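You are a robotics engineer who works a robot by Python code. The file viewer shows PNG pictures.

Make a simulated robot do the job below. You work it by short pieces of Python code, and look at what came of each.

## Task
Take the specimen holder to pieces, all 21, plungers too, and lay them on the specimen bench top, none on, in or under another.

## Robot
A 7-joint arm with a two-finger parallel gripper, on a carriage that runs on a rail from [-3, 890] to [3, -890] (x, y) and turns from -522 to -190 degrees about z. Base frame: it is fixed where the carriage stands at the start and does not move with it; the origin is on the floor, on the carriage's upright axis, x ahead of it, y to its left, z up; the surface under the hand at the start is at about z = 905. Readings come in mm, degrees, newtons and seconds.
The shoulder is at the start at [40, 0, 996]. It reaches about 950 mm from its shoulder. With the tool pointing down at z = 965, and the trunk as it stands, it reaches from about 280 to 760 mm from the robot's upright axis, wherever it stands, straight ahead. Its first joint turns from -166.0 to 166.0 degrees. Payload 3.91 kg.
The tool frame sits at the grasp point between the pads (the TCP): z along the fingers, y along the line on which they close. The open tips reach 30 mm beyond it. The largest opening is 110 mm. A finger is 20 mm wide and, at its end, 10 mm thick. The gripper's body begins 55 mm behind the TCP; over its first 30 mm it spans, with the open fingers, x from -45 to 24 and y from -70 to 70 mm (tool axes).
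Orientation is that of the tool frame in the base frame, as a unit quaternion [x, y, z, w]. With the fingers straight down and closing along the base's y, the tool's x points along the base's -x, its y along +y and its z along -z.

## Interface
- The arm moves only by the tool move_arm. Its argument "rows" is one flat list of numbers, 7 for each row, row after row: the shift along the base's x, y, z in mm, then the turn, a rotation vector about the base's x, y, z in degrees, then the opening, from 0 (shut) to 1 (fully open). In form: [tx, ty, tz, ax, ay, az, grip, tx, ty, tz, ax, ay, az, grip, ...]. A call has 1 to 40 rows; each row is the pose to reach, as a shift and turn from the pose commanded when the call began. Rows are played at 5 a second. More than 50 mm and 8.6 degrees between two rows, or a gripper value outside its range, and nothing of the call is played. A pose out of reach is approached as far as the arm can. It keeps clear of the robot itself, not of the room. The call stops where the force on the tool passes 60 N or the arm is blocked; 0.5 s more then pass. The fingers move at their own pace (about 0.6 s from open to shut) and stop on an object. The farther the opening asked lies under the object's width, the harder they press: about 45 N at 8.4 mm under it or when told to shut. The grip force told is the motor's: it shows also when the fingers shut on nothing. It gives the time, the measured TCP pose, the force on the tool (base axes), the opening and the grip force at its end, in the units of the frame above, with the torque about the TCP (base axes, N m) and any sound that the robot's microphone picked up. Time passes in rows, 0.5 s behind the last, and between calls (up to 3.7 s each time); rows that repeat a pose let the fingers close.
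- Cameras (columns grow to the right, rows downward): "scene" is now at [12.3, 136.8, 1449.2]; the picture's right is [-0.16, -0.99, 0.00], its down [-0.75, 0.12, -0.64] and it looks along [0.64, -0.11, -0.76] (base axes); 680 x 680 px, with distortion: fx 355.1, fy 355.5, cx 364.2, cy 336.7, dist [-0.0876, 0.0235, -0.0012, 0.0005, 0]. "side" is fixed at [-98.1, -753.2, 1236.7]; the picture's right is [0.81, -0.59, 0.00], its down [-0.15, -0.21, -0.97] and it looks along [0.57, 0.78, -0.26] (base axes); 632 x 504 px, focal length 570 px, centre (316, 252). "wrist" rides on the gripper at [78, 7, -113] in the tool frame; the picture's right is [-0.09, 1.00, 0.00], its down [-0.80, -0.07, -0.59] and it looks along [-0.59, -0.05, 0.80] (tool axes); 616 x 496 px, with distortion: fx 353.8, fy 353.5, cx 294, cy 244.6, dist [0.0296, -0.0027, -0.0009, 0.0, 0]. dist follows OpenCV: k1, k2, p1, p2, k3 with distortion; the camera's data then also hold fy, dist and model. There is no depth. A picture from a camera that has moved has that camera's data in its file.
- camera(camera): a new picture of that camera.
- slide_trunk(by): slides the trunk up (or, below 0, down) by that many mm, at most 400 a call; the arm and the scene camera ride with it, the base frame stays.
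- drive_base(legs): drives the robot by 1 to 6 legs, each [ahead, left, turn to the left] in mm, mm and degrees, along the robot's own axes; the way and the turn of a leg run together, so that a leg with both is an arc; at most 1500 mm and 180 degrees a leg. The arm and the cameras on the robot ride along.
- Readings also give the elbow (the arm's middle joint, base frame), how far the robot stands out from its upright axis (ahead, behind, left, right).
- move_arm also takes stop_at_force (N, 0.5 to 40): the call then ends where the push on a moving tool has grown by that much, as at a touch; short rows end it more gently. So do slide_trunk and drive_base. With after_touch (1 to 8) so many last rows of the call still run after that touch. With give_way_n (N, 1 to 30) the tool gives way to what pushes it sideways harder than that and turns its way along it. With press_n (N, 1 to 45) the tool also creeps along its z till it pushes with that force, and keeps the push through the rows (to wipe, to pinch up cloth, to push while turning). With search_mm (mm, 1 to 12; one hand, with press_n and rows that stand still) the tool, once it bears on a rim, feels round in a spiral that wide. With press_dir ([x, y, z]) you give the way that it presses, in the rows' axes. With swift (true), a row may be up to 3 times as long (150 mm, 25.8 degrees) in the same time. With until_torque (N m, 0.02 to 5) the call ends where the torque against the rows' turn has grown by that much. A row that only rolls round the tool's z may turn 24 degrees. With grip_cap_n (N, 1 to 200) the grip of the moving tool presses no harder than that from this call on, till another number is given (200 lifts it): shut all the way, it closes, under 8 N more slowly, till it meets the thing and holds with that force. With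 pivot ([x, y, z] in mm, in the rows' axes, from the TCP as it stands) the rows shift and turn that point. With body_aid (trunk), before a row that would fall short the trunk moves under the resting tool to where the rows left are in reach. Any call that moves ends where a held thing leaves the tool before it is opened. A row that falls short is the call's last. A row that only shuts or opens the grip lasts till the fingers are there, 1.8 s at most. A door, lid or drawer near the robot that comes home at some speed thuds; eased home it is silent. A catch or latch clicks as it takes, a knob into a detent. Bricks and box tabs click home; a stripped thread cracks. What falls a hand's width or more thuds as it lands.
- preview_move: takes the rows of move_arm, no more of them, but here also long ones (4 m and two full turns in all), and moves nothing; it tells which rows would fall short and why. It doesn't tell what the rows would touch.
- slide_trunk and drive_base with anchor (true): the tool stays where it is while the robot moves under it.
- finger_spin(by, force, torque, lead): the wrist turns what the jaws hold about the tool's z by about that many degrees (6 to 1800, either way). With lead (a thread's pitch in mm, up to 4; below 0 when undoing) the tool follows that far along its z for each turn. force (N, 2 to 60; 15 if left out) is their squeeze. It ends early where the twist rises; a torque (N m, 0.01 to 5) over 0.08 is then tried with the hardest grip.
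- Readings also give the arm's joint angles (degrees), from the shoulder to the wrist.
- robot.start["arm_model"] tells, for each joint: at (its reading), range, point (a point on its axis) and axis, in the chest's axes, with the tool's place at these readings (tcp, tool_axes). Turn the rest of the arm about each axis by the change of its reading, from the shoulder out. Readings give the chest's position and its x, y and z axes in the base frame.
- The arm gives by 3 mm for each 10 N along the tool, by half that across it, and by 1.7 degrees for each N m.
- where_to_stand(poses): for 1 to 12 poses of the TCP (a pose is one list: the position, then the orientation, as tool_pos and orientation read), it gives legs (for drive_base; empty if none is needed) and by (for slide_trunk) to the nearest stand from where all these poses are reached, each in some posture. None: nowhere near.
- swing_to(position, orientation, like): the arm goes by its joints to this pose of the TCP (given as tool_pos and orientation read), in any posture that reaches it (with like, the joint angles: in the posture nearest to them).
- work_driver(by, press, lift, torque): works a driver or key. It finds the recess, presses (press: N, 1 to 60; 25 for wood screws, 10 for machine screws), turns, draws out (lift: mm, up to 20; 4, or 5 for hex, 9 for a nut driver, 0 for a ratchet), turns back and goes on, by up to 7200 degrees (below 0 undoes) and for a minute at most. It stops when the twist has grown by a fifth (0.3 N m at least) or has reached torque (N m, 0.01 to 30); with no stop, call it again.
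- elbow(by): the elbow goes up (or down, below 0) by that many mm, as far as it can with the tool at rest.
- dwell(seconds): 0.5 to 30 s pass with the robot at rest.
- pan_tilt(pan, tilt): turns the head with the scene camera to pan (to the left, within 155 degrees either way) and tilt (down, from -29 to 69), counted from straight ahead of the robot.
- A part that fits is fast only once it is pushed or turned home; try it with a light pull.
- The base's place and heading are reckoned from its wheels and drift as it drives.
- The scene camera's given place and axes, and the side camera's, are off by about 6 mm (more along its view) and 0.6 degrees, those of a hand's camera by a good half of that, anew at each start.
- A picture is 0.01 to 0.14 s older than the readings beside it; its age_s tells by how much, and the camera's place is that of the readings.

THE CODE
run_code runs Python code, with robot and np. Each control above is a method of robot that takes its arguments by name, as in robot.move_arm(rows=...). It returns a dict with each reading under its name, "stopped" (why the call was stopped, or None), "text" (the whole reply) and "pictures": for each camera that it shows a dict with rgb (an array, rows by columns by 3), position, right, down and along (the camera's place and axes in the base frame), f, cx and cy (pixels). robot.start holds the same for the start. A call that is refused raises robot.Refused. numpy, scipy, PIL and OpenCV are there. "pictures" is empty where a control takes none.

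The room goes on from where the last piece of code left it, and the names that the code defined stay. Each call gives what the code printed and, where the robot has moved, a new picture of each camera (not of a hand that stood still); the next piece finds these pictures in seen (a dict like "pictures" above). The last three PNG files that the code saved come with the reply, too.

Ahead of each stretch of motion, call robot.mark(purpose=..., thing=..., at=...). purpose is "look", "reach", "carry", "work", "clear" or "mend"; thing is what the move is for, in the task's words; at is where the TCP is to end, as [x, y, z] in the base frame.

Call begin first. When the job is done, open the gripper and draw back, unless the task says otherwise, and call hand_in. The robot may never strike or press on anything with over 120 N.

Request:
begin()

```text
The code runs in /workdir/runs/start0.
clock: 0.0
tool_pos: [366.7, 211.8, 1285.8]
orientation: [0.001, 1.0, 0.0, 0.0]
force: [-0.8, -0.4, -0.1]
wrist_torque: [0.0, 0.02, 0.02]
width: 109.9
gripper_force: 0.0
joint angles: [-35.1, 1.4, -2.2, 76.0, 0.0, 102.6, 32.9]
elbow: [79.7, 26.3, 1374.6]
trunk travel left (down, up): [-441.0, 149.0]
robot x, y, heading: [-2.1, 1.2, -0.1]
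stands out: [421.0, 209.0, 1100.0, 1100.0]
chest position: [-0.0, -0.1, 996.7]
chest axes: [[1.0, 0.0, 0.0], [0.0, 1.0, 0.0], [0.0, 0.0, 1.0]]
head pan, tilt: [-9.4, 49.9]
at 0 s; pictures: scene, wrist, side
```

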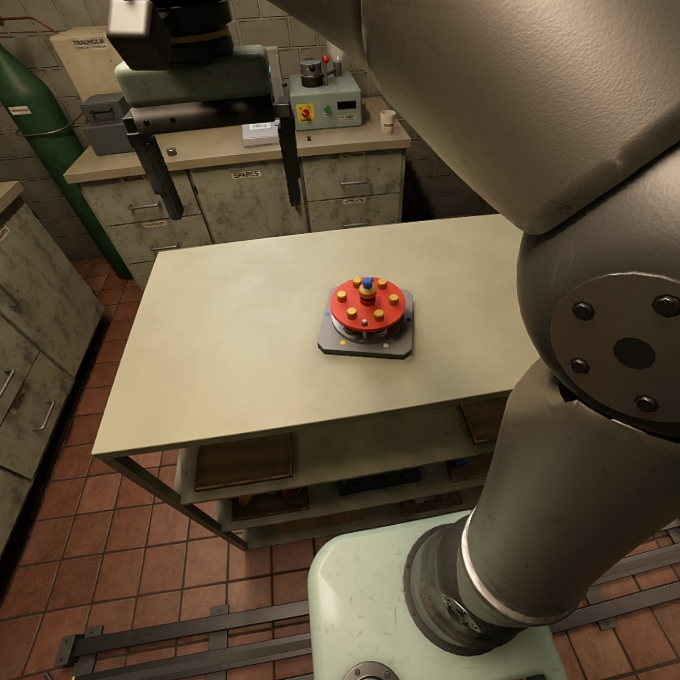

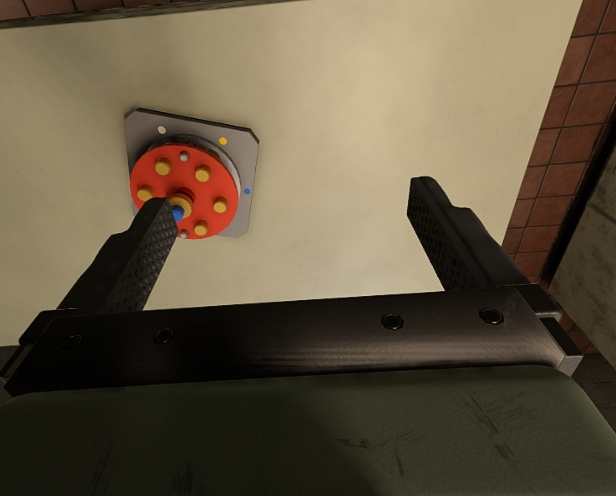

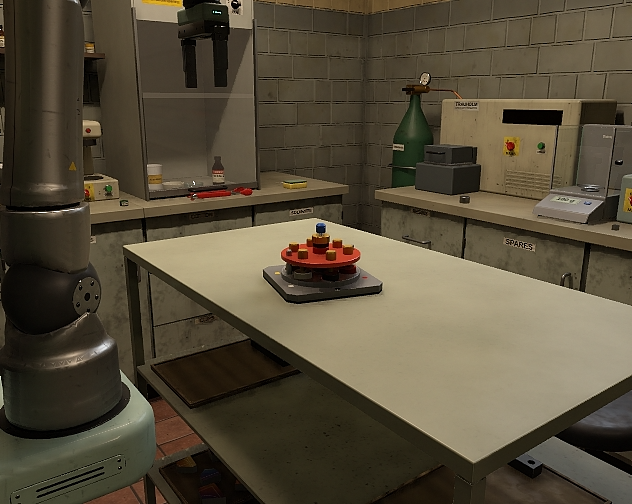

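```python
from PIL import Image
import cv2
print(robot.start.keys())
print(robot.start['arm_model'])
P=robot.start['pictures']
for k,v in P.items():
    print(k,{a:b for a,b in v.items() if a!='rgb'})
def crop(p,box,s,name):
    im=Image.fromarray(np.asarray(p['rgb']).astype(np.uint8)).crop(box)
    im=im.resize((im.width*s,im.height*s),Image.LANCZOS); im.save(name)
crop(P['scene'],(305,260,430,370),8,'a.png')
crop(P['side'],(250,205,395,315),7,'b.png')
crop(P['wrist'],(110,95,275,255),6,'c.png')
```

```text
dict_keys(['stopped', 'text', 'clock', 'tool_pos', 'orientation', 'force', 'wrist_torque', 'width', 'gripper_force', 'joint angles', 'elbow', 'trunk travel left (down, up)', 'robot x, y, heading', 'stands out', 'chest position', 'chest axes', 'head pan, tilt', 'pictures', 'arm_model'])
{'at': [-35.06, 1.42, -2.17, 75.95, 0.05, 102.62, 32.9], 'range': [[-164.0, 164.0], [-84.0, 118.0], [-147.0, 147.0], [2.0, 147.0], [-164.0, 164.0], [-115.0, 115.0], [-172.0, 172.0]], 'point': [[40.0, 0.0, -160.0], [40.0, 0.0, 0.0], [42.3, 1.6, 114.0], [79.5, 25.9, 378.9], [166.9, 82.6, 441.0], [367.5, 212.3, 494.5], [367.5, 212.3, 424.5]], 'axis': [[0.0, 0.0, -1.0], [-0.5745, 0.8185, 0.0], [0.0204, 0.0143, 0.9997], [-0.543, 0.8397, -0.0009], [0.8193, 0.5301, 0.2185], [-0.5432, 0.8396, -0.0001], [0.0001, -0.0001, -1.0]], 'slides': [False, False, False, False, False, False, False], 'tcp': [367.5, 212.3, 289.5], 'tool_axes': [[-1.0, 0.0, -0.0001], [0.0, 1.0, -0.0001], [0.0001, -0.0001, -1.0]]}
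scene {'position': array([  12.3,  136.8, 1449.2]), 'right': array([-0.1634, -0.9866,  0.    ]), 'down': array([-0.7546,  0.125 , -0.6442]), 'along': array([ 0.6356, -0.1053, -0.7648]), 'f': 355.1, 'cx': 364.2, 'cy': 336.7, 'fy': 355.5, 'dist': array([-0.0876,  0.0235, -0.0012,  0.0005,  0.    ]), 'model': 'radial', 'age_s': 0.025}
wrist {'position': array([ 288.6,  220.4, 1398.9]), 'right': array([ 0.089,  0.996, -0.001]), 'down': array([ 0.8003, -0.0709,  0.5952]), 'along': array([ 0.5928, -0.0537, -0.8036]), 'f': 353.8, 'cx': 294.0, 'cy': 244.6, 'fy': 353.5, 'dist': array([ 0.0296, -0.0027, -0.0009,  0.    ,  0.    ]), 'model': 'radial', 'age_s': 0.02}
side {'position': array([ -98.1, -753.2, 1236.7]), 'right': array([ 0.8058, -0.5921,  0.    ]), 'down': array([-0.1547, -0.2105, -0.9653]), 'along': array([ 0.5716,  0.7778, -0.2613]), 'f': 569.7, 'cx': 316.0, 'cy': 252.0, 'age_s': 0.052}
at 0 s; pictures: a.png, b.png, c.png
```

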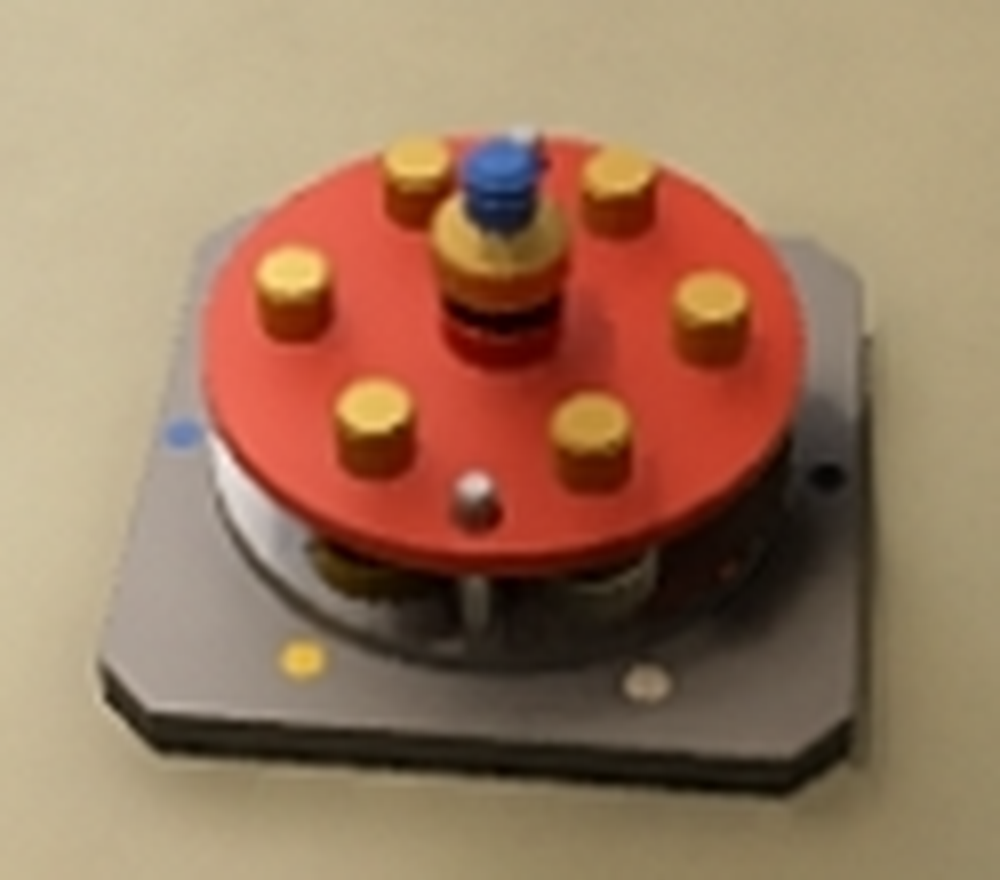

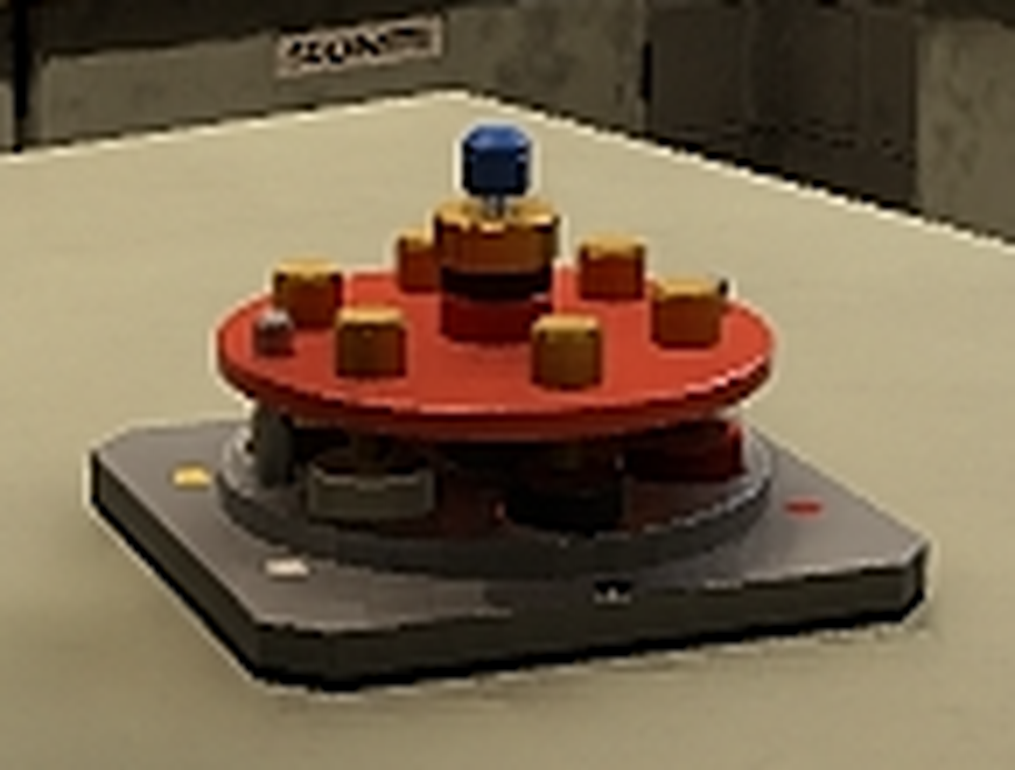

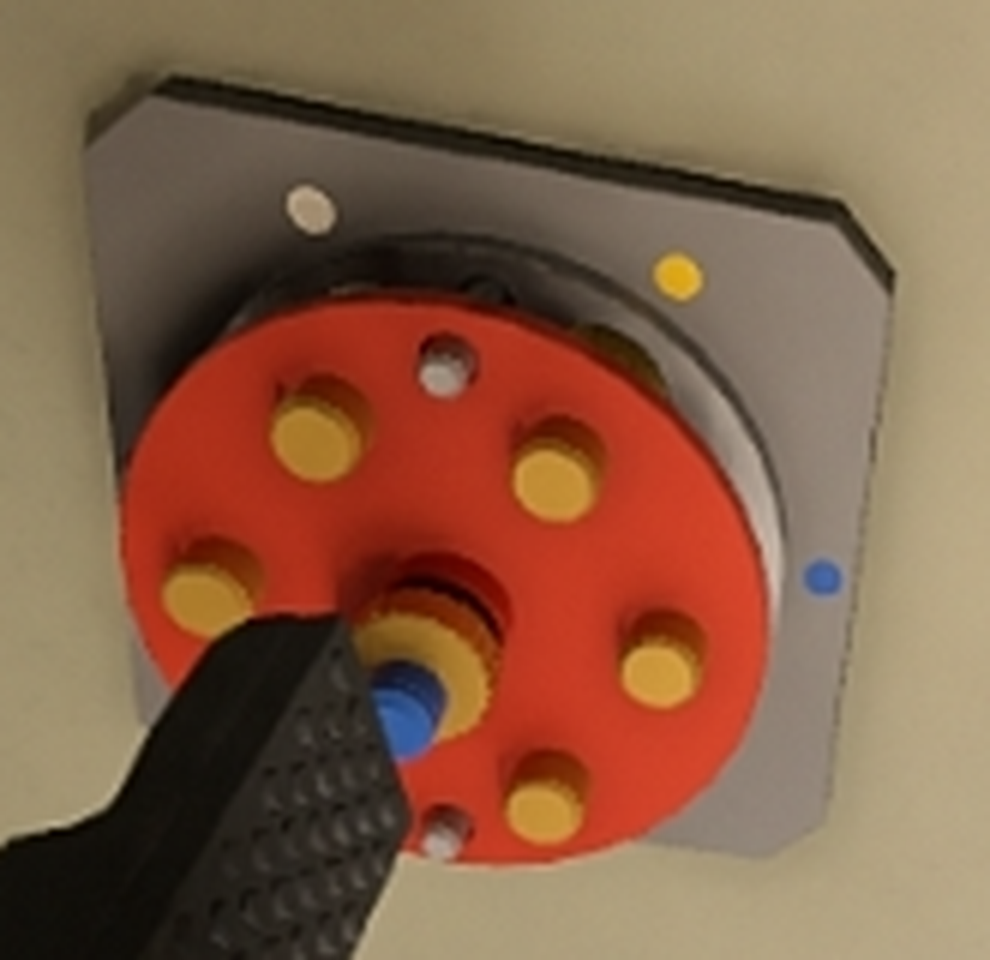

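```python
from scipy.spatial.transform import Rotation as Rot
from scipy.optimize import least_squares
np.set_printoptions(precision=1,suppress=True,linewidth=160)
def KD(p):
    K=np.array([[p['f'],0,p['cx']],[0,p.get('fy',p['f']),p['cy']],[0,0,1.]])
    return K,np.array(p.get('dist',np.zeros(5)),float)
def RM(p):
    M=np.array([p['right'],p['down'],p['along']],float)
    u,s,vt=np.linalg.svd(M); return u@vt
def ray(p,uv):
    K,D=KD(p)
    n=cv2.undistortPoints(np.array([[uv]],float),K,D)[0,0]
    d=RM(p).T@np.array([n[0],n[1],1]); return np.array(p['position'],float),d/np.linalg.norm(d)
def proj(p,X):
    K,D=KD(p); X=np.atleast_2d(np.array(X,float))
    Xc=(X-np.array(p['position']))@RM(p).T
    return cv2.projectPoints(Xc,np.zeros(3),np.zeros(3),K,D)[0][:,0]
def onz(p,uv,z):
    o,d=ray(p,uv); return o+d*(z-o[2])/d[2]
def tri(obs):
    A=np.zeros((3,3));b=np.zeros(3);rs=[]
    for p,uv in obs:
        o,d=ray(p,uv);M=np.eye(3)-np.outer(d,d);A+=M;b+=M@o;rs.append((M,o))
    X=np.linalg.solve(A,b)
    return X,np.array([np.linalg.norm(M@(X-o)) for M,o in rs])
def un(box,s): return lambda x,y:(box[0]+(x+.5)/s-.5,box[1]+(y+.5)/s-.5)
A=un((305,260),8);B=un((250,205),7);C=un((110,95),6)
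S0,D0,W0=P['scene'],P['side'],P['wrist']
pts={'cap':[(499,162),(496,133),(402,725)],
'pl_yellow':[(374,402),(307,265),(553,483)],
'pl_white':[(591,416),(370,313),(315,440)],
'pl_black':[(712,293),(567,322),(207,598)],
'pl_red':[(618,170),(687,285),None],
'pl_far':[(416,160),(611,240),(543,808)],
'pl_blue':[(293,267),(428,236),(659,673)],
'pin_near':[(476,486),(272,318),(443,374)],
'pin_far':[(524,137),None,(441,840)],
'dot_y':[(302,660),(190,475),(678,277)],
'dot_w':[(647,683),(287,567),(311,209)],
'dot_b':[(181,434),None,(823,578)],
'dot_k':[(826,477),(611,590),None],
}
for k,v in pts.items():
    obs=[(p,f(*uv)) for p,f,uv in zip((S0,D0,W0),(A,B,C),v) if uv]
    print(k,*tri(obs))
for uv in [(93,453),(159,252),(500,214),(510,391)]: print(onz(S0,uv,905))
for uv in [(123,246),(316,218),(474,461),(631,306),(631,372)]: print(onz(D0,uv,905))
```

```text
cap [ 506.7   52.  1018.1] [2.5 2.7 3.8]
pl_yellow [471.1  86.1 981.5] [2.  3.2 4.5]
pl_white [457.9  38.2 981. ] [1.9 3.4 4.1]
pl_black [492.6   2.6 981.1] [2.2 3.4 3.7]
pl_red [537.8  14.4 980.7] [1. 1.]
pl_far [553.6  63.4 980.9] [1.8 2.5 3.9]
pl_blue [519.4  98.6 980.6] [1.3 3.6 4.4]
pin_near [447.5  66.8 974.8] [2.5 3.5 4.8]
pin_far [573.7  30.4 966.4] [1.5 1.5]
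dot_y [448.4 108.4 921.9] [3.4 3.6 6.3]
dot_w [426.8  29.2 922. ] [3.1 3.9 5.8]
dot_b [540.  126.4 907. ] [3. 3.]
dot_k [479.3 -29.7 922.3] [1.7 1.7]
[290.7 542.1 905. ]
[836.5 543.7 905. ]
[ 859.7 -404.1  905. ]
[ 295.4 -176.2  905. ]
[298.5 542.3 905. ]
[847.9 534.1 905. ]
[ 299.9 -464.1  905. ]
[ 844.5 -348.4  905. ]
[ 604.8 -463.3  905. ]
at 0 s; pictures: none, as the robot has not moved
```

```python
R0=Rot.from_quat([0,1,0,0])
st={'last':robot.start,'g':1.0}
LOG=[]
def upd(r,show=True):
    st['last']=r
    LOG.append(r)
    if show:
        print('pos',np.array(r['tool_pos']),'yaw %.1f'%yaw_of(r),'F',r['force'],'T',r.get('wrist_torque'),'w',r['width'],'gf',r['gripper_force'],'stop',r['stopped'])
        for l in r['text'].split('\n'):
            if not any(l.startswith(k) for k in ['clock','tool_pos','orientation','force:','wrist_torque','width','gripper_force','joint angles','elbow','trunk travel','robot x','stands out','chest','head pan']): print('   |',l[:400])
    return r
def yaw_of(r):
    return (Rot.from_quat(r['orientation'])*R0.inv()).as_euler('zyx',degrees=True)[0]
def Ryaw(y): return Rot.from_euler('z',y,degrees=True)*R0
def pos(): return np.array(st['last']['tool_pos'],float)
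def smooth_path(pts,rad=30):
    pts=[np.array(p,float) for p in pts]
    out=[pts[0]]
    for i in range(1,len(pts)-1):
        a,b,c=pts[i-1],pts[i],pts[i+1]
        r=rad[i-1] if hasattr(rad,'__len__') else rad
        la,lc=np.linalg.norm(a-b),np.linalg.norm(c-b)
        ra=min(r,la*(0.5 if i>1 else 1));rc=min(r,lc*(0.5 if i<len(pts)-2 else 1))
        p0=b+(a-b)/max(la,1e-6)*ra;p2=b+(c-b)/max(lc,1e-6)*rc
        for t in np.linspace(0,1,15): out.append((1-t)**2*p0+2*t*(1-t)*b+t*t*p2)
    out.append(pts[-1]); out=np.array(out)
    s=np.r_[0,np.cumsum(np.linalg.norm(np.diff(out,axis=0),axis=1))]
    return out,s
def plan(wps,yaw=None,g=None,vmax=42,acc=14,rad=30,turn=(0,0),gwin=(0,0),R=None):
    # turn/gwin: mm of path at the start and the end over which the turn/opening is held
    p0=pos(); out,s=smooth_path([p0]+list(wps),rad); L=s[-1]
    if yaw is not None: R=Ryaw(yaw)
    rv=np.zeros(3) if R is None else (R*Rot.from_quat(st['last']['orientation']).inv()).as_rotvec(degrees=True)
    ang=np.linalg.norm(rv); g0=st['g']; g1=g0 if g is None else g
    ss=np.linspace(0,L,2000); a,b=turn[0],L-turn[1]
    v=np.full_like(ss,vmax)
    if ang>0.01: v[(ss>=a)&(ss<=b)]=min(vmax,8.0*(b-a)/ang)
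    ds=ss[1]-ss[0]; v[0]=v[-1]=0
    for i in range(1,len(v)): v[i]=min(v[i],np.sqrt(v[i-1]**2+2*acc*ds))
    for i in range(len(v)-2,-1,-1): v[i]=min(v[i],np.sqrt(v[i+1]**2+2*acc*ds))
    t=np.r_[0,np.cumsum(2*ds/(v[1:]+v[:-1]))]; n=max(1,int(np.ceil(t[-1])))
    rows=[]
    for k in range(1,n+1):
        sk=np.interp(t[-1]*k/n,t,ss)
        p=np.array([np.interp(sk,s,out[:,j]) for j in range(3)])
        f=np.clip((sk-a)/(b-a),0,1); fg=np.clip((sk-gwin[0])/(L-gwin[1]-gwin[0]),0,1)
        rows.append([*(p-p0),*(rv*f),g0+(g1-g0)*fg])
    return rows
def play(rows,show=True,**kw):
    r=robot.move_arm(rows=[float(x) for row in rows for x in row],**kw)
    st['g']=rows[-1][6]
    return upd(r,show)
def go(wps,kw={},show=True,**k): return play(plan(wps,**k),show,**kw)
def snap(c='wrist'):
    p=robot.camera(camera=c)['pictures'][c]; p['tcp']=pos(); p['q']=np.array(st['last']['orientation']); p['w']=st['last']['width']; return p
W0['tcp']=pos();W0['q']=np.array(robot.start['orientation']);W0['w']=109.9
robot.mark(purpose='reach',thing='blue cap of the specimen holder',at=[506,51,1100])
r=go([[506,51,1100]],yaw=0,g=0.4)
W1=snap();S1=snap('scene');D1=snap('side')
crop(W1,(130,0,460,300),3,'a.png');crop(D1,(250,120,395,315),5,'b.png')
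```

```text
pos [ 507.2   50.3 1100.6] yaw 0.0 F [0.0, -0.2, -1.3] T [-0.01, -0.01, -0.04] w 42.9 gf 0.1 stop None
   | joints allow a turn about the tool's z of: [170.0, -180.0]
at 3 s; pictures: scene, wrist, side, a.png, b.png
```

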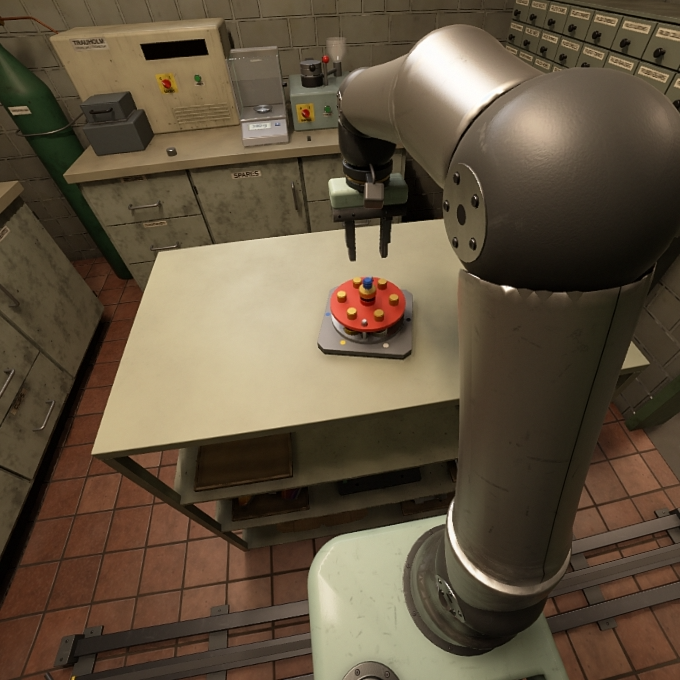

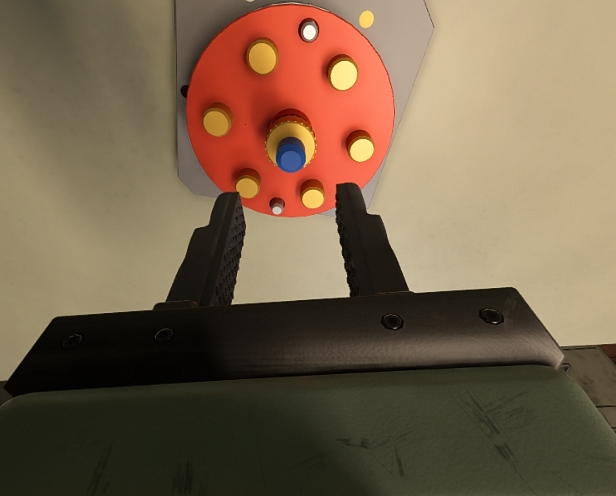

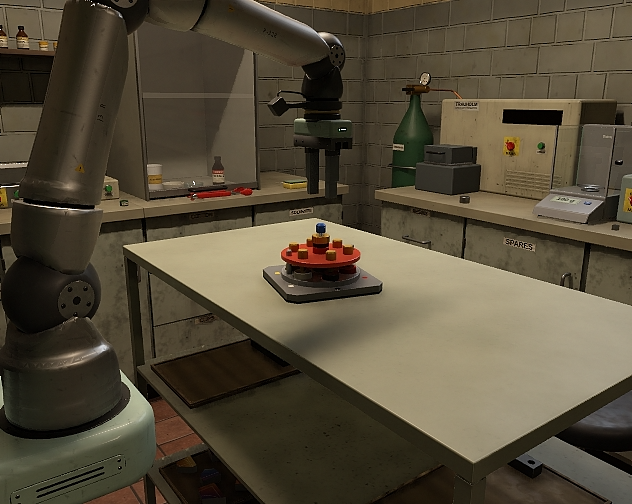

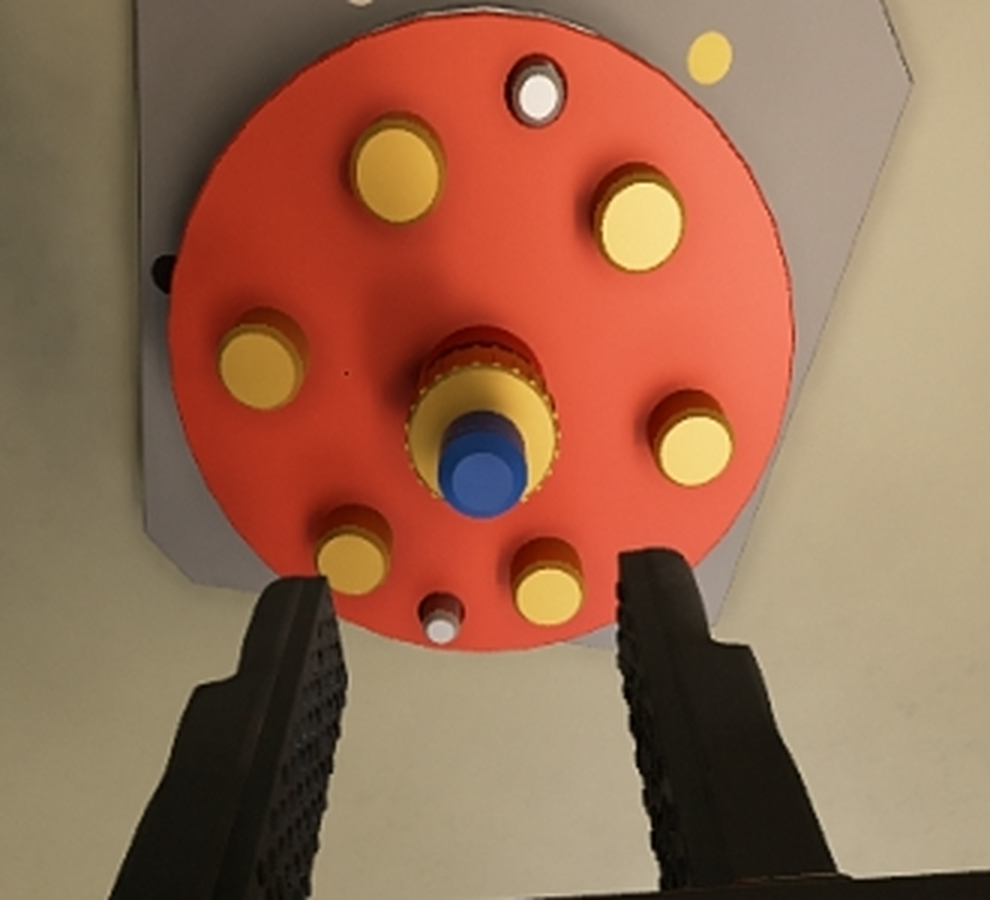

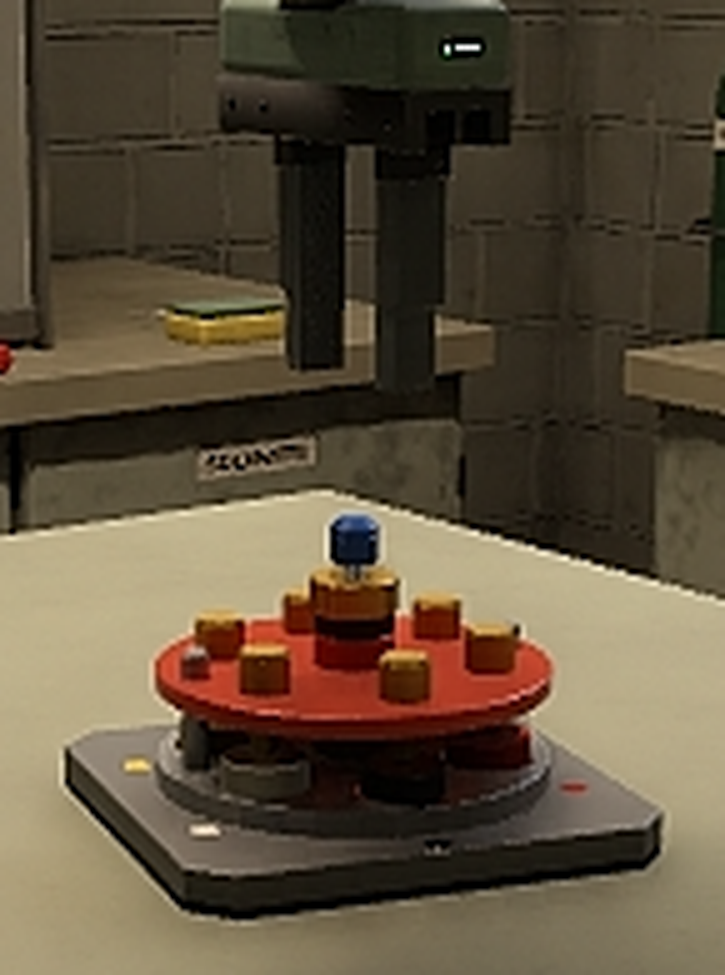

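```python
from PIL import ImageDraw
def t2b(p,X): return p['tcp']+Rot.from_quat(p['q']).apply(X)
def cropm(p,box,s,name,pts=None,lines=None):
    im=Image.fromarray(np.asarray(p['rgb']).astype(np.uint8)).crop(box)
    im=im.resize((im.width*s,im.height*s),Image.BICUBIC); d=ImageDraw.Draw(im)
    f=lambda uv:((uv[0]-box[0]+.5)*s-.5,(uv[1]-box[1]+.5)*s-.5)
    if pts is not None:
        for uv in proj(p,pts):
            x,y=f(uv); d.ellipse([x-2,y-2,x+2,y+2],fill=(0,255,0))
    for L in lines or []:
        d.line([f(uv) for uv in proj(p,L)],fill=(0,255,255),width=1)
    if name: im.save(name)
    return im
def tips(p):
    h=p['w']/2
    return t2b(p,[[x,s*(h+t),30] for x in(-10,10) for s in(-1,1) for t in(0,10)])
def bright(p,g=0.55):
    q=dict(p);q['rgb']=(255*(np.asarray(p['rgb'])/255.)**g).astype(np.uint8);return q
cropm(bright(W1),(180,160,400,260),5,'a.png',tips(W1))
cropm(bright(W0),(110,160,480,260),4,'b.png',tips(W0))
i1=cropm(bright(S1),(335,220,400,290),9,None,tips(S1));i2=cropm(bright(D1),(290,160,355,230),9,None,tips(D1))
def hcat(ims,name):
    im=Image.new('RGB',(sum(i.width for i in ims),max(i.height for i in ims)));x=0
    for i in ims: im.paste(i,(x,0));x+=i.width
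    im.save(name)
hcat([i1,i2],'c.png')
print(r['text'])
```

```text
clock: 2.6
tool_pos: [507.2, 50.3, 1100.6]
orientation: [0.0, 1.0, 0.002, 0.001]
force: [0.0, -0.2, -1.3]
wrist_torque: [-0.01, -0.01, -0.04]
width: 42.9
gripper_force: 0.1
joint angles: [-18.0, 11.6, -13.9, 93.6, 3.1, 74.9, 3.5]
elbow: [152.4, 24.6, 1359.3]
joints allow a turn about the tool's z of: [170.0, -180.0]
trunk travel left (down, up): [-441.0, 149.0]
robot x, y, heading: [-2.0, 1.2, -0.1]
stands out: [552.0, 209.0, 1100.0, 1100.0]
chest position: [-0.0, -0.1, 996.7]
chest axes: [[1.0, 0.0, 0.0], [0.0, 1.0, 0.0], [0.0, 0.0, 1.0]]
head pan, tilt: [-9.4, 49.9]
at 3 s; pictures: a.png, b.png, c.png
```

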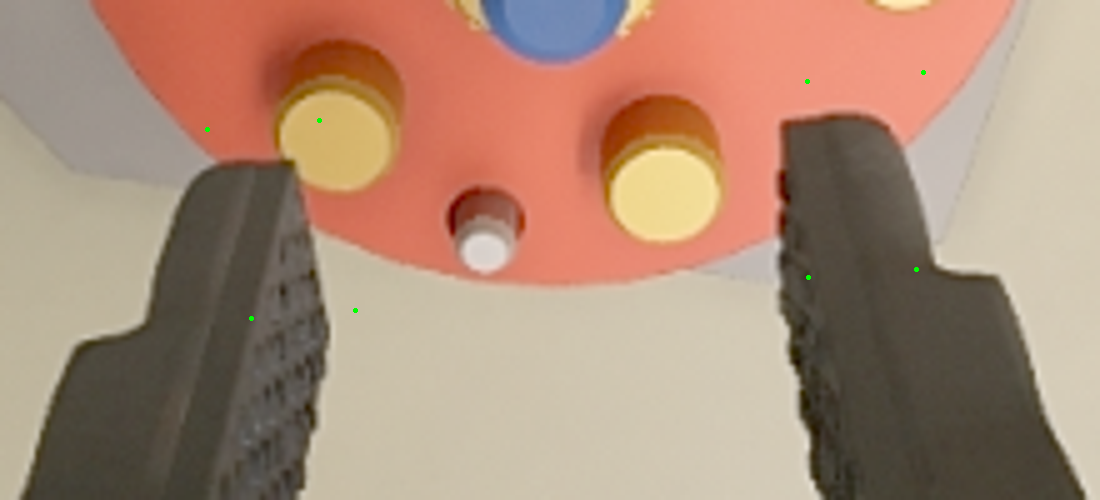

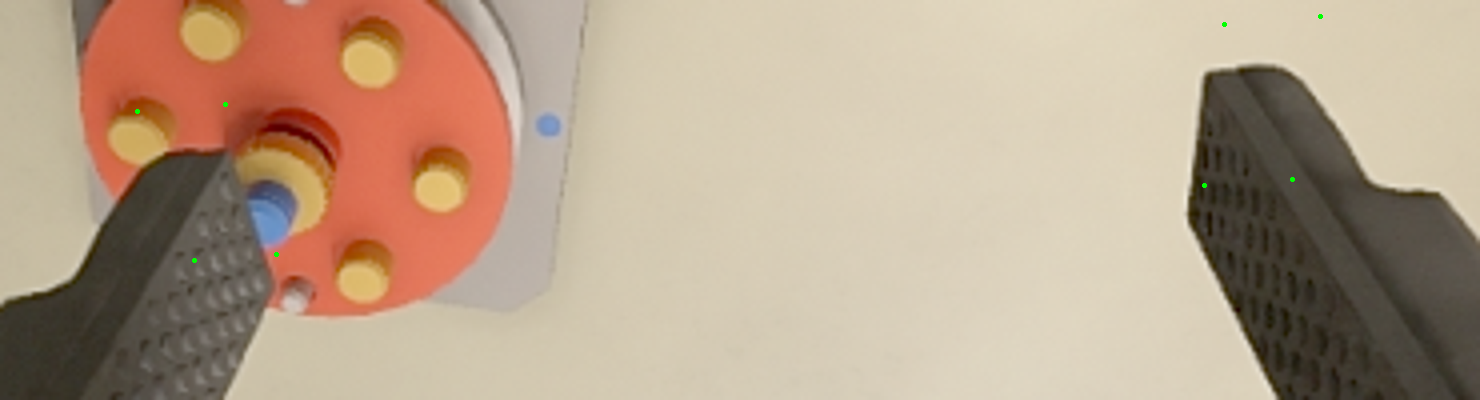

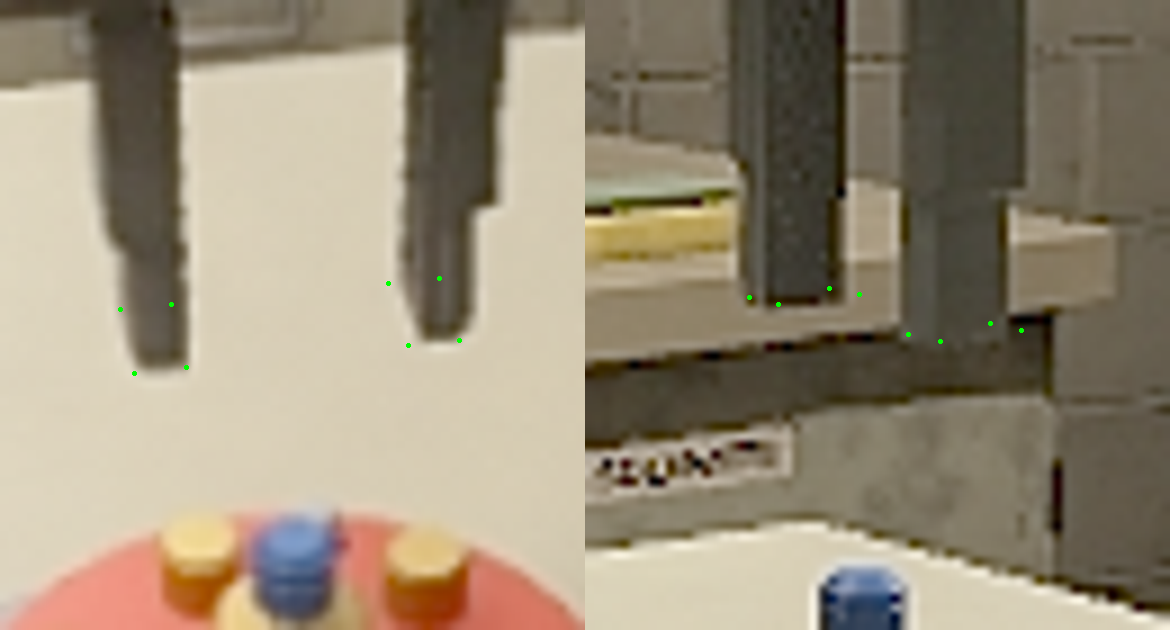

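```python
for p in (S0,D0):
    p['tcp']=W0['tcp'];p['q']=W0['q'];p['w']=W0['w']
cropm(bright(S0),(145,165,315,230),8,'a.png',tips(S0));cropm(bright(D0),(170,55,240,100),14,'b.png',tips(D0))
cropm(bright(D1,0.7),(275,215,365,295),13,'c.png')
```

```text
at 3 s; pictures: a.png, b.png, c.png
```

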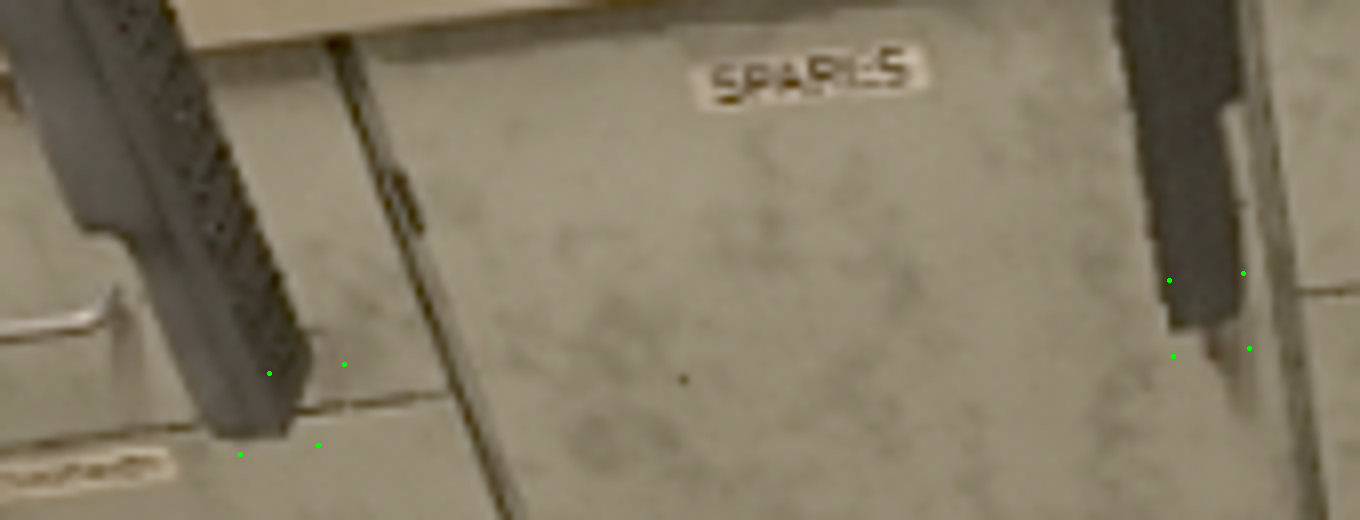

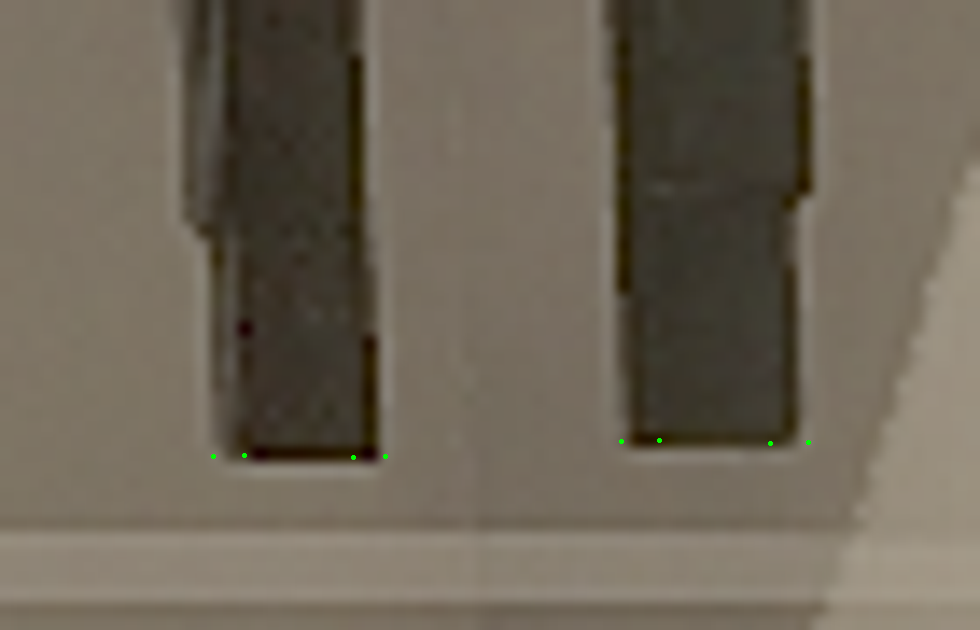

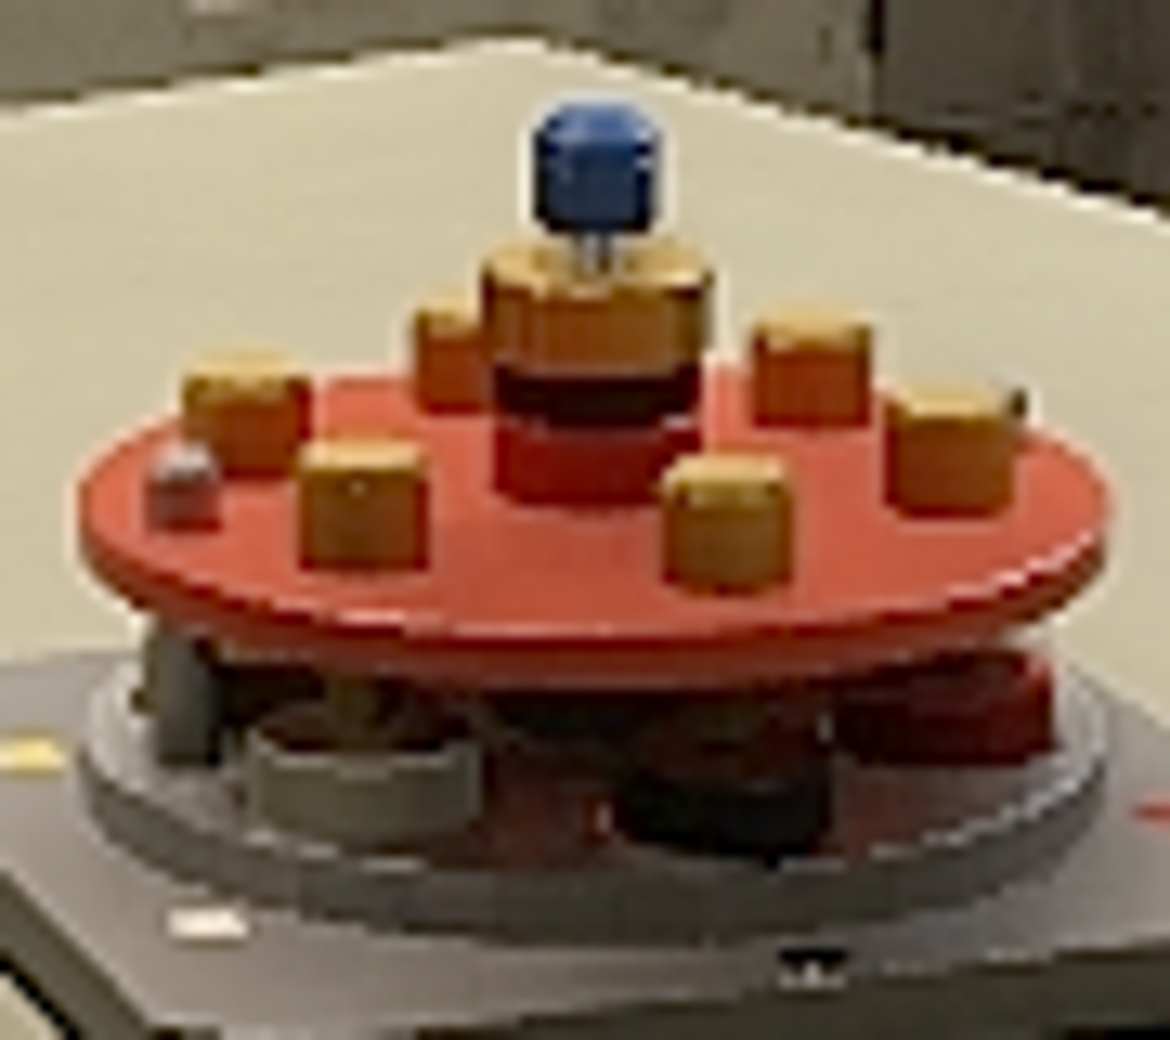

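```python
def corr(p,c):
    q=dict(p); M=RM(p); q['position']=np.array(p['position'])+M.T@c[:3]
    M2=Rot.from_rotvec(c[3:],degrees=True).as_matrix()@M
    q['right'],q['down'],q['along']=M2; return q
E=un((130,0),3)
w1={'cap':(481,481),'pl_yellow':(640,224),'pl_white':(397,174),'pl_black':(260,367),'pl_red':(352,562),'pl_far':(548,595),'pl_blue':(695,450),'pin_near':(538,96),'pin_far':(440,629),'dot_y':(710,57)}
OBS=[] # cam, pic, name, uv, sigma
for k,v in pts.items():
    for cam,p,f,uv in zip(('scene','side','wrist'),(S0,D0,W0),(A,B,C),v):
        if uv: OBS.append((cam,p,k,f(*uv),0.8 if (k=='cap' and cam=='wrist') or (k=='pl_blue' and cam=='side') else 0.4))
for k,uv in w1.items(): OBS.append(('wrist',W1,k,E(*uv),0.5))
OBS+= [('scene',S0,'c1',(92.5,453),1),('side',D0,'c1',(123,246),1),('scene',S0,'c2',(159,252),1),('side',D0,'c2',(315.5,217.7),1)]
F1=un((180,160),5);F0=un((110,160),4);G0=un((145,165),8);H0=un((170,55),14);G1=un((335,220),9);H1=un((290,160),9)
TOBS=[('wrist',W1,(1,-1),F1(294,161),.6),('wrist',W1,(-1,-1),F1(329,338),1.5),('wrist',W1,(1,1),F1(782,123),.6),
('wrist',W0,(1,-1),F0(229,149),.6),('wrist',W0,(-1,-1),F0(272,290),.8),('wrist',W0,(1,1),F0(1205,73),.6),('wrist',W0,(-1,1),F0(1188,219),.8),
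('scene',S0,(1,1),G0(290,433),.5),('scene',S0,(-1,1),G0(315,358),.7),('scene',S0,(1,-1),G0(1172,332),.5),
('scene',S1,(1,1),G1(188,368),.5),('scene',S1,(1,-1),G1(420,342),.5),
('side',D0,(1,1),H0(240,461),.6),('side',D0,(-1,1),H0(381,461),.5),('side',D0,(1,-1),H0(622,447),.5),
('side',D1,(-1,1),H1(843-585,300),.6),('side',D1,(1,-1),H1(902-585,338),.6)]
def bundle():
    names=sorted({o[2] for o in OBS}); ci={'scene':0,'side':6,'wrist':12}
    x0=np.r_[np.zeros(18),10,30,0,np.concatenate([tri([(o[1],o[3]) for o in OBS if o[2]==n])[0] for n in names])]
    def res(x):
        X=dict(zip(names,x[21:].reshape(-1,3))); r=[]
        for cam,p,n,uv,s in OBS: r+=list((proj(corr(p,x[ci[cam]:ci[cam]+6]),X[n])[0]-uv)/s)
        for cam,p,(a,b),uv,s in TOBS: r+=list((proj(corr(p,x[ci[cam]:ci[cam]+6]),t2b(p,[a*x[18],b*(p['w']/2+x[20]),x[19]]))[0]-uv)/s)
        r+=list(x[:18]/np.array([4,4,7,.5,.5,.5]*2+[2.5,2.5,4,.3,.3,.3]))+[(x[18]-10)/.7,(x[19]-30)/.5,x[20]/.5]
        zs=np.array([X[n][2] for n in names if n.startswith('pl_')]); r+=list((zs-zs.mean())/.5)
        zs=np.array([X[n][2] for n in names if n.startswith('dot_')]); r+=list((zs-zs.mean())/.1)
        r+=[(X['c1'][2]-X['c2'][2])/.3]
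        return np.array(r)
    s=least_squares(res,x0,loss='soft_l1',f_scale=1.5)
    CAL={k:s.x[i:i+6] for k,i in ci.items()}
    with np.printoptions(precision=2): print(CAL,s.x[18:21],'rms',np.sqrt(np.mean(s.fun**2)))
    return CAL,dict(zip(names,s.x[21:].reshape(-1,3))),s
CAL,X,s=bundle()
for k,v in X.items(): print(k,v)
ctr=np.mean([v for k,v in X.items() if k.startswith('pl_')],0);print(ctr)
for k,v in X.items(): print(k,np.hypot(*(v-ctr)[:2]).round(1),np.degrees(np.arctan2(*(v-ctr)[1::-1])).round(1))
print(s.fun)
```

```text
{'scene': array([-2.22,  4.39,  7.1 , -0.48, -0.06, -0.64]), 'side': array([ 1.98, -0.46, -3.08, -0.  , -0.02,  0.28]), 'wrist': array([ 1.84, -2.57, -6.66, -0.23,  0.07, -0.06])} [10.02 29.96  1.1 ] rms 0.8249350464528435
c1 [300.3 543.8 902.8]
c2 [854.6 543.6 902.8]
cap [ 505.2   50.3 1018.1]
dot_b [527.4 128.3 921.6]
dot_k [482.1 -29.  921.6]
dot_w [425.6  29.2 921.6]
dot_y [447.9 108.3 921.6]
pin_far [563.3  33.3 974.6]
pin_near [446.4  66.6 974.4]
pl_black [490.8   2.5 980.7]
pl_blue [518.2  98.  980.6]
pl_far [552.6  62.3 980.6]
pl_red [539.3  14.6 980.5]
pl_white [456.4  37.9 980.7]
pl_yellow [469.7  85.6 980.9]
[504.5  50.1 980.7]
c1 534.2 112.5
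c2 605.1 54.6
cap 0.7 8.5
dot_b 81.5 73.7
dot_k 82.3 -105.8
dot_w 81.7 -165.1
dot_y 81.2 134.2
pin_far 61.2 -15.9
pin_near 60.3 164.2
pl_black 49.5 -106.0
pl_blue 49.7 74.0
pl_far 49.6 14.2
pl_red 49.8 -45.6
pl_white 49.7 -165.8
pl_yellow 49.7 134.5
[ 0.2 -0.7  0.3  0.7 -2.1  0.3  0.3  0.6 -0.   0.5 -0.4 -0.3  0.1  0.9 -0.2 -0.1 -0.   0.7 -0.8  1.3 -1.   0.   0.1  0.4 -0.2  0.3 -1.  -0.1  0.6 -0.3 -0.4
  0.4 -0.4  0.4  0.2  0.7  0.2 -0.5 -0.4 -0.1 -0.4 -0.1  0.5  0.2 -0.2  0.2  0.2 -0.2  0.2  0.2  0.2 -1.1  1.1  0.2  0.7 -0.7  0.2 -0.3  0.5  0.3  0.4 -0.6
  0.8 -0.7  0.6 -0.5  0.2  0.5  0.2 -1.2  0.6 -0.3  0.3  0.4 -0.  -0.  -0.7  0.5 -0.4  0.5  0.5 -0.   0.3  0.2  0.1 -0.3 -0.  -0.2 -0.1 -0.3  0.   0.   0.
 -0.1  0.  -0.5 -0.3  0.5  1.9  2.8  1.   1.5  3.   2.5 -2.3 -2.3  0.2 -1.4 -2.4 -3.1 -2.  -0.3 -0.5  0.4  0.1 -0.7  0.6  0.4 -1.6 -0.6 -1.  -0.5 -0.1 -0.5
 -0.2 -0.3 -0.1 -0.2  0.7 -0.4 -0.   0.2 -0.6  1.1  1.  -1.  -0.1 -1.3  0.5 -0.1 -0.4 -0.  -0.   0.6  0.7 -1.  -1.7 -0.8  0.2 -0.2  0.  -0.1  2.2  0.  -0.1
 -0.1 -0.3  0.   0.4 -0.  -0.1  0.1  0.  -0. ]
at 3 s; pictures: none, as the robot has not moved
```

```python
def cs(c='wrist'): 
    p=snap(c); q=corr(p,CAL[c]); q['raw']=p; return q
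def circ(c,r,z,n=48):
    t=np.linspace(0,2*np.pi,n+1); return np.c_[c[0]+r*np.cos(t),c[1]+r*np.sin(t),np.full(n+1,z)]
AX=np.array([504.8,50.2])
robot.mark(purpose='reach',thing='blue cap of the specimen holder',at=[*AX,1034])
r=go([[*AX,1034]],yaw=0,g=30/110)
W2=cs();D2=cs('side');S2=cs('scene')
L=[circ(AX,9,1015),circ(AX,9,1002),circ(AX,16,995.7),circ(AX,16,983.7),circ(AX,14,976.2),circ(AX,14,966),circ(AX,72,966)]
cropm(bright(W2,.7),(130,20,460,320),3,'a.png',tips(W2),L);cropm(bright(D2,.7),(275,195,365,295),11,'b.png',tips(D2),L)
```

```text
pos [ 504.    51.2 1033.5] yaw 0.1 F [-0.1, 0.5, 0.4] T [0.01, 0.0, 0.0] w 30.9 gf 0.1 stop None
   | joints allow a turn about the tool's z of: [220.0, -180.0]
at 4 s; pictures: scene, wrist, side, a.png, b.png
```

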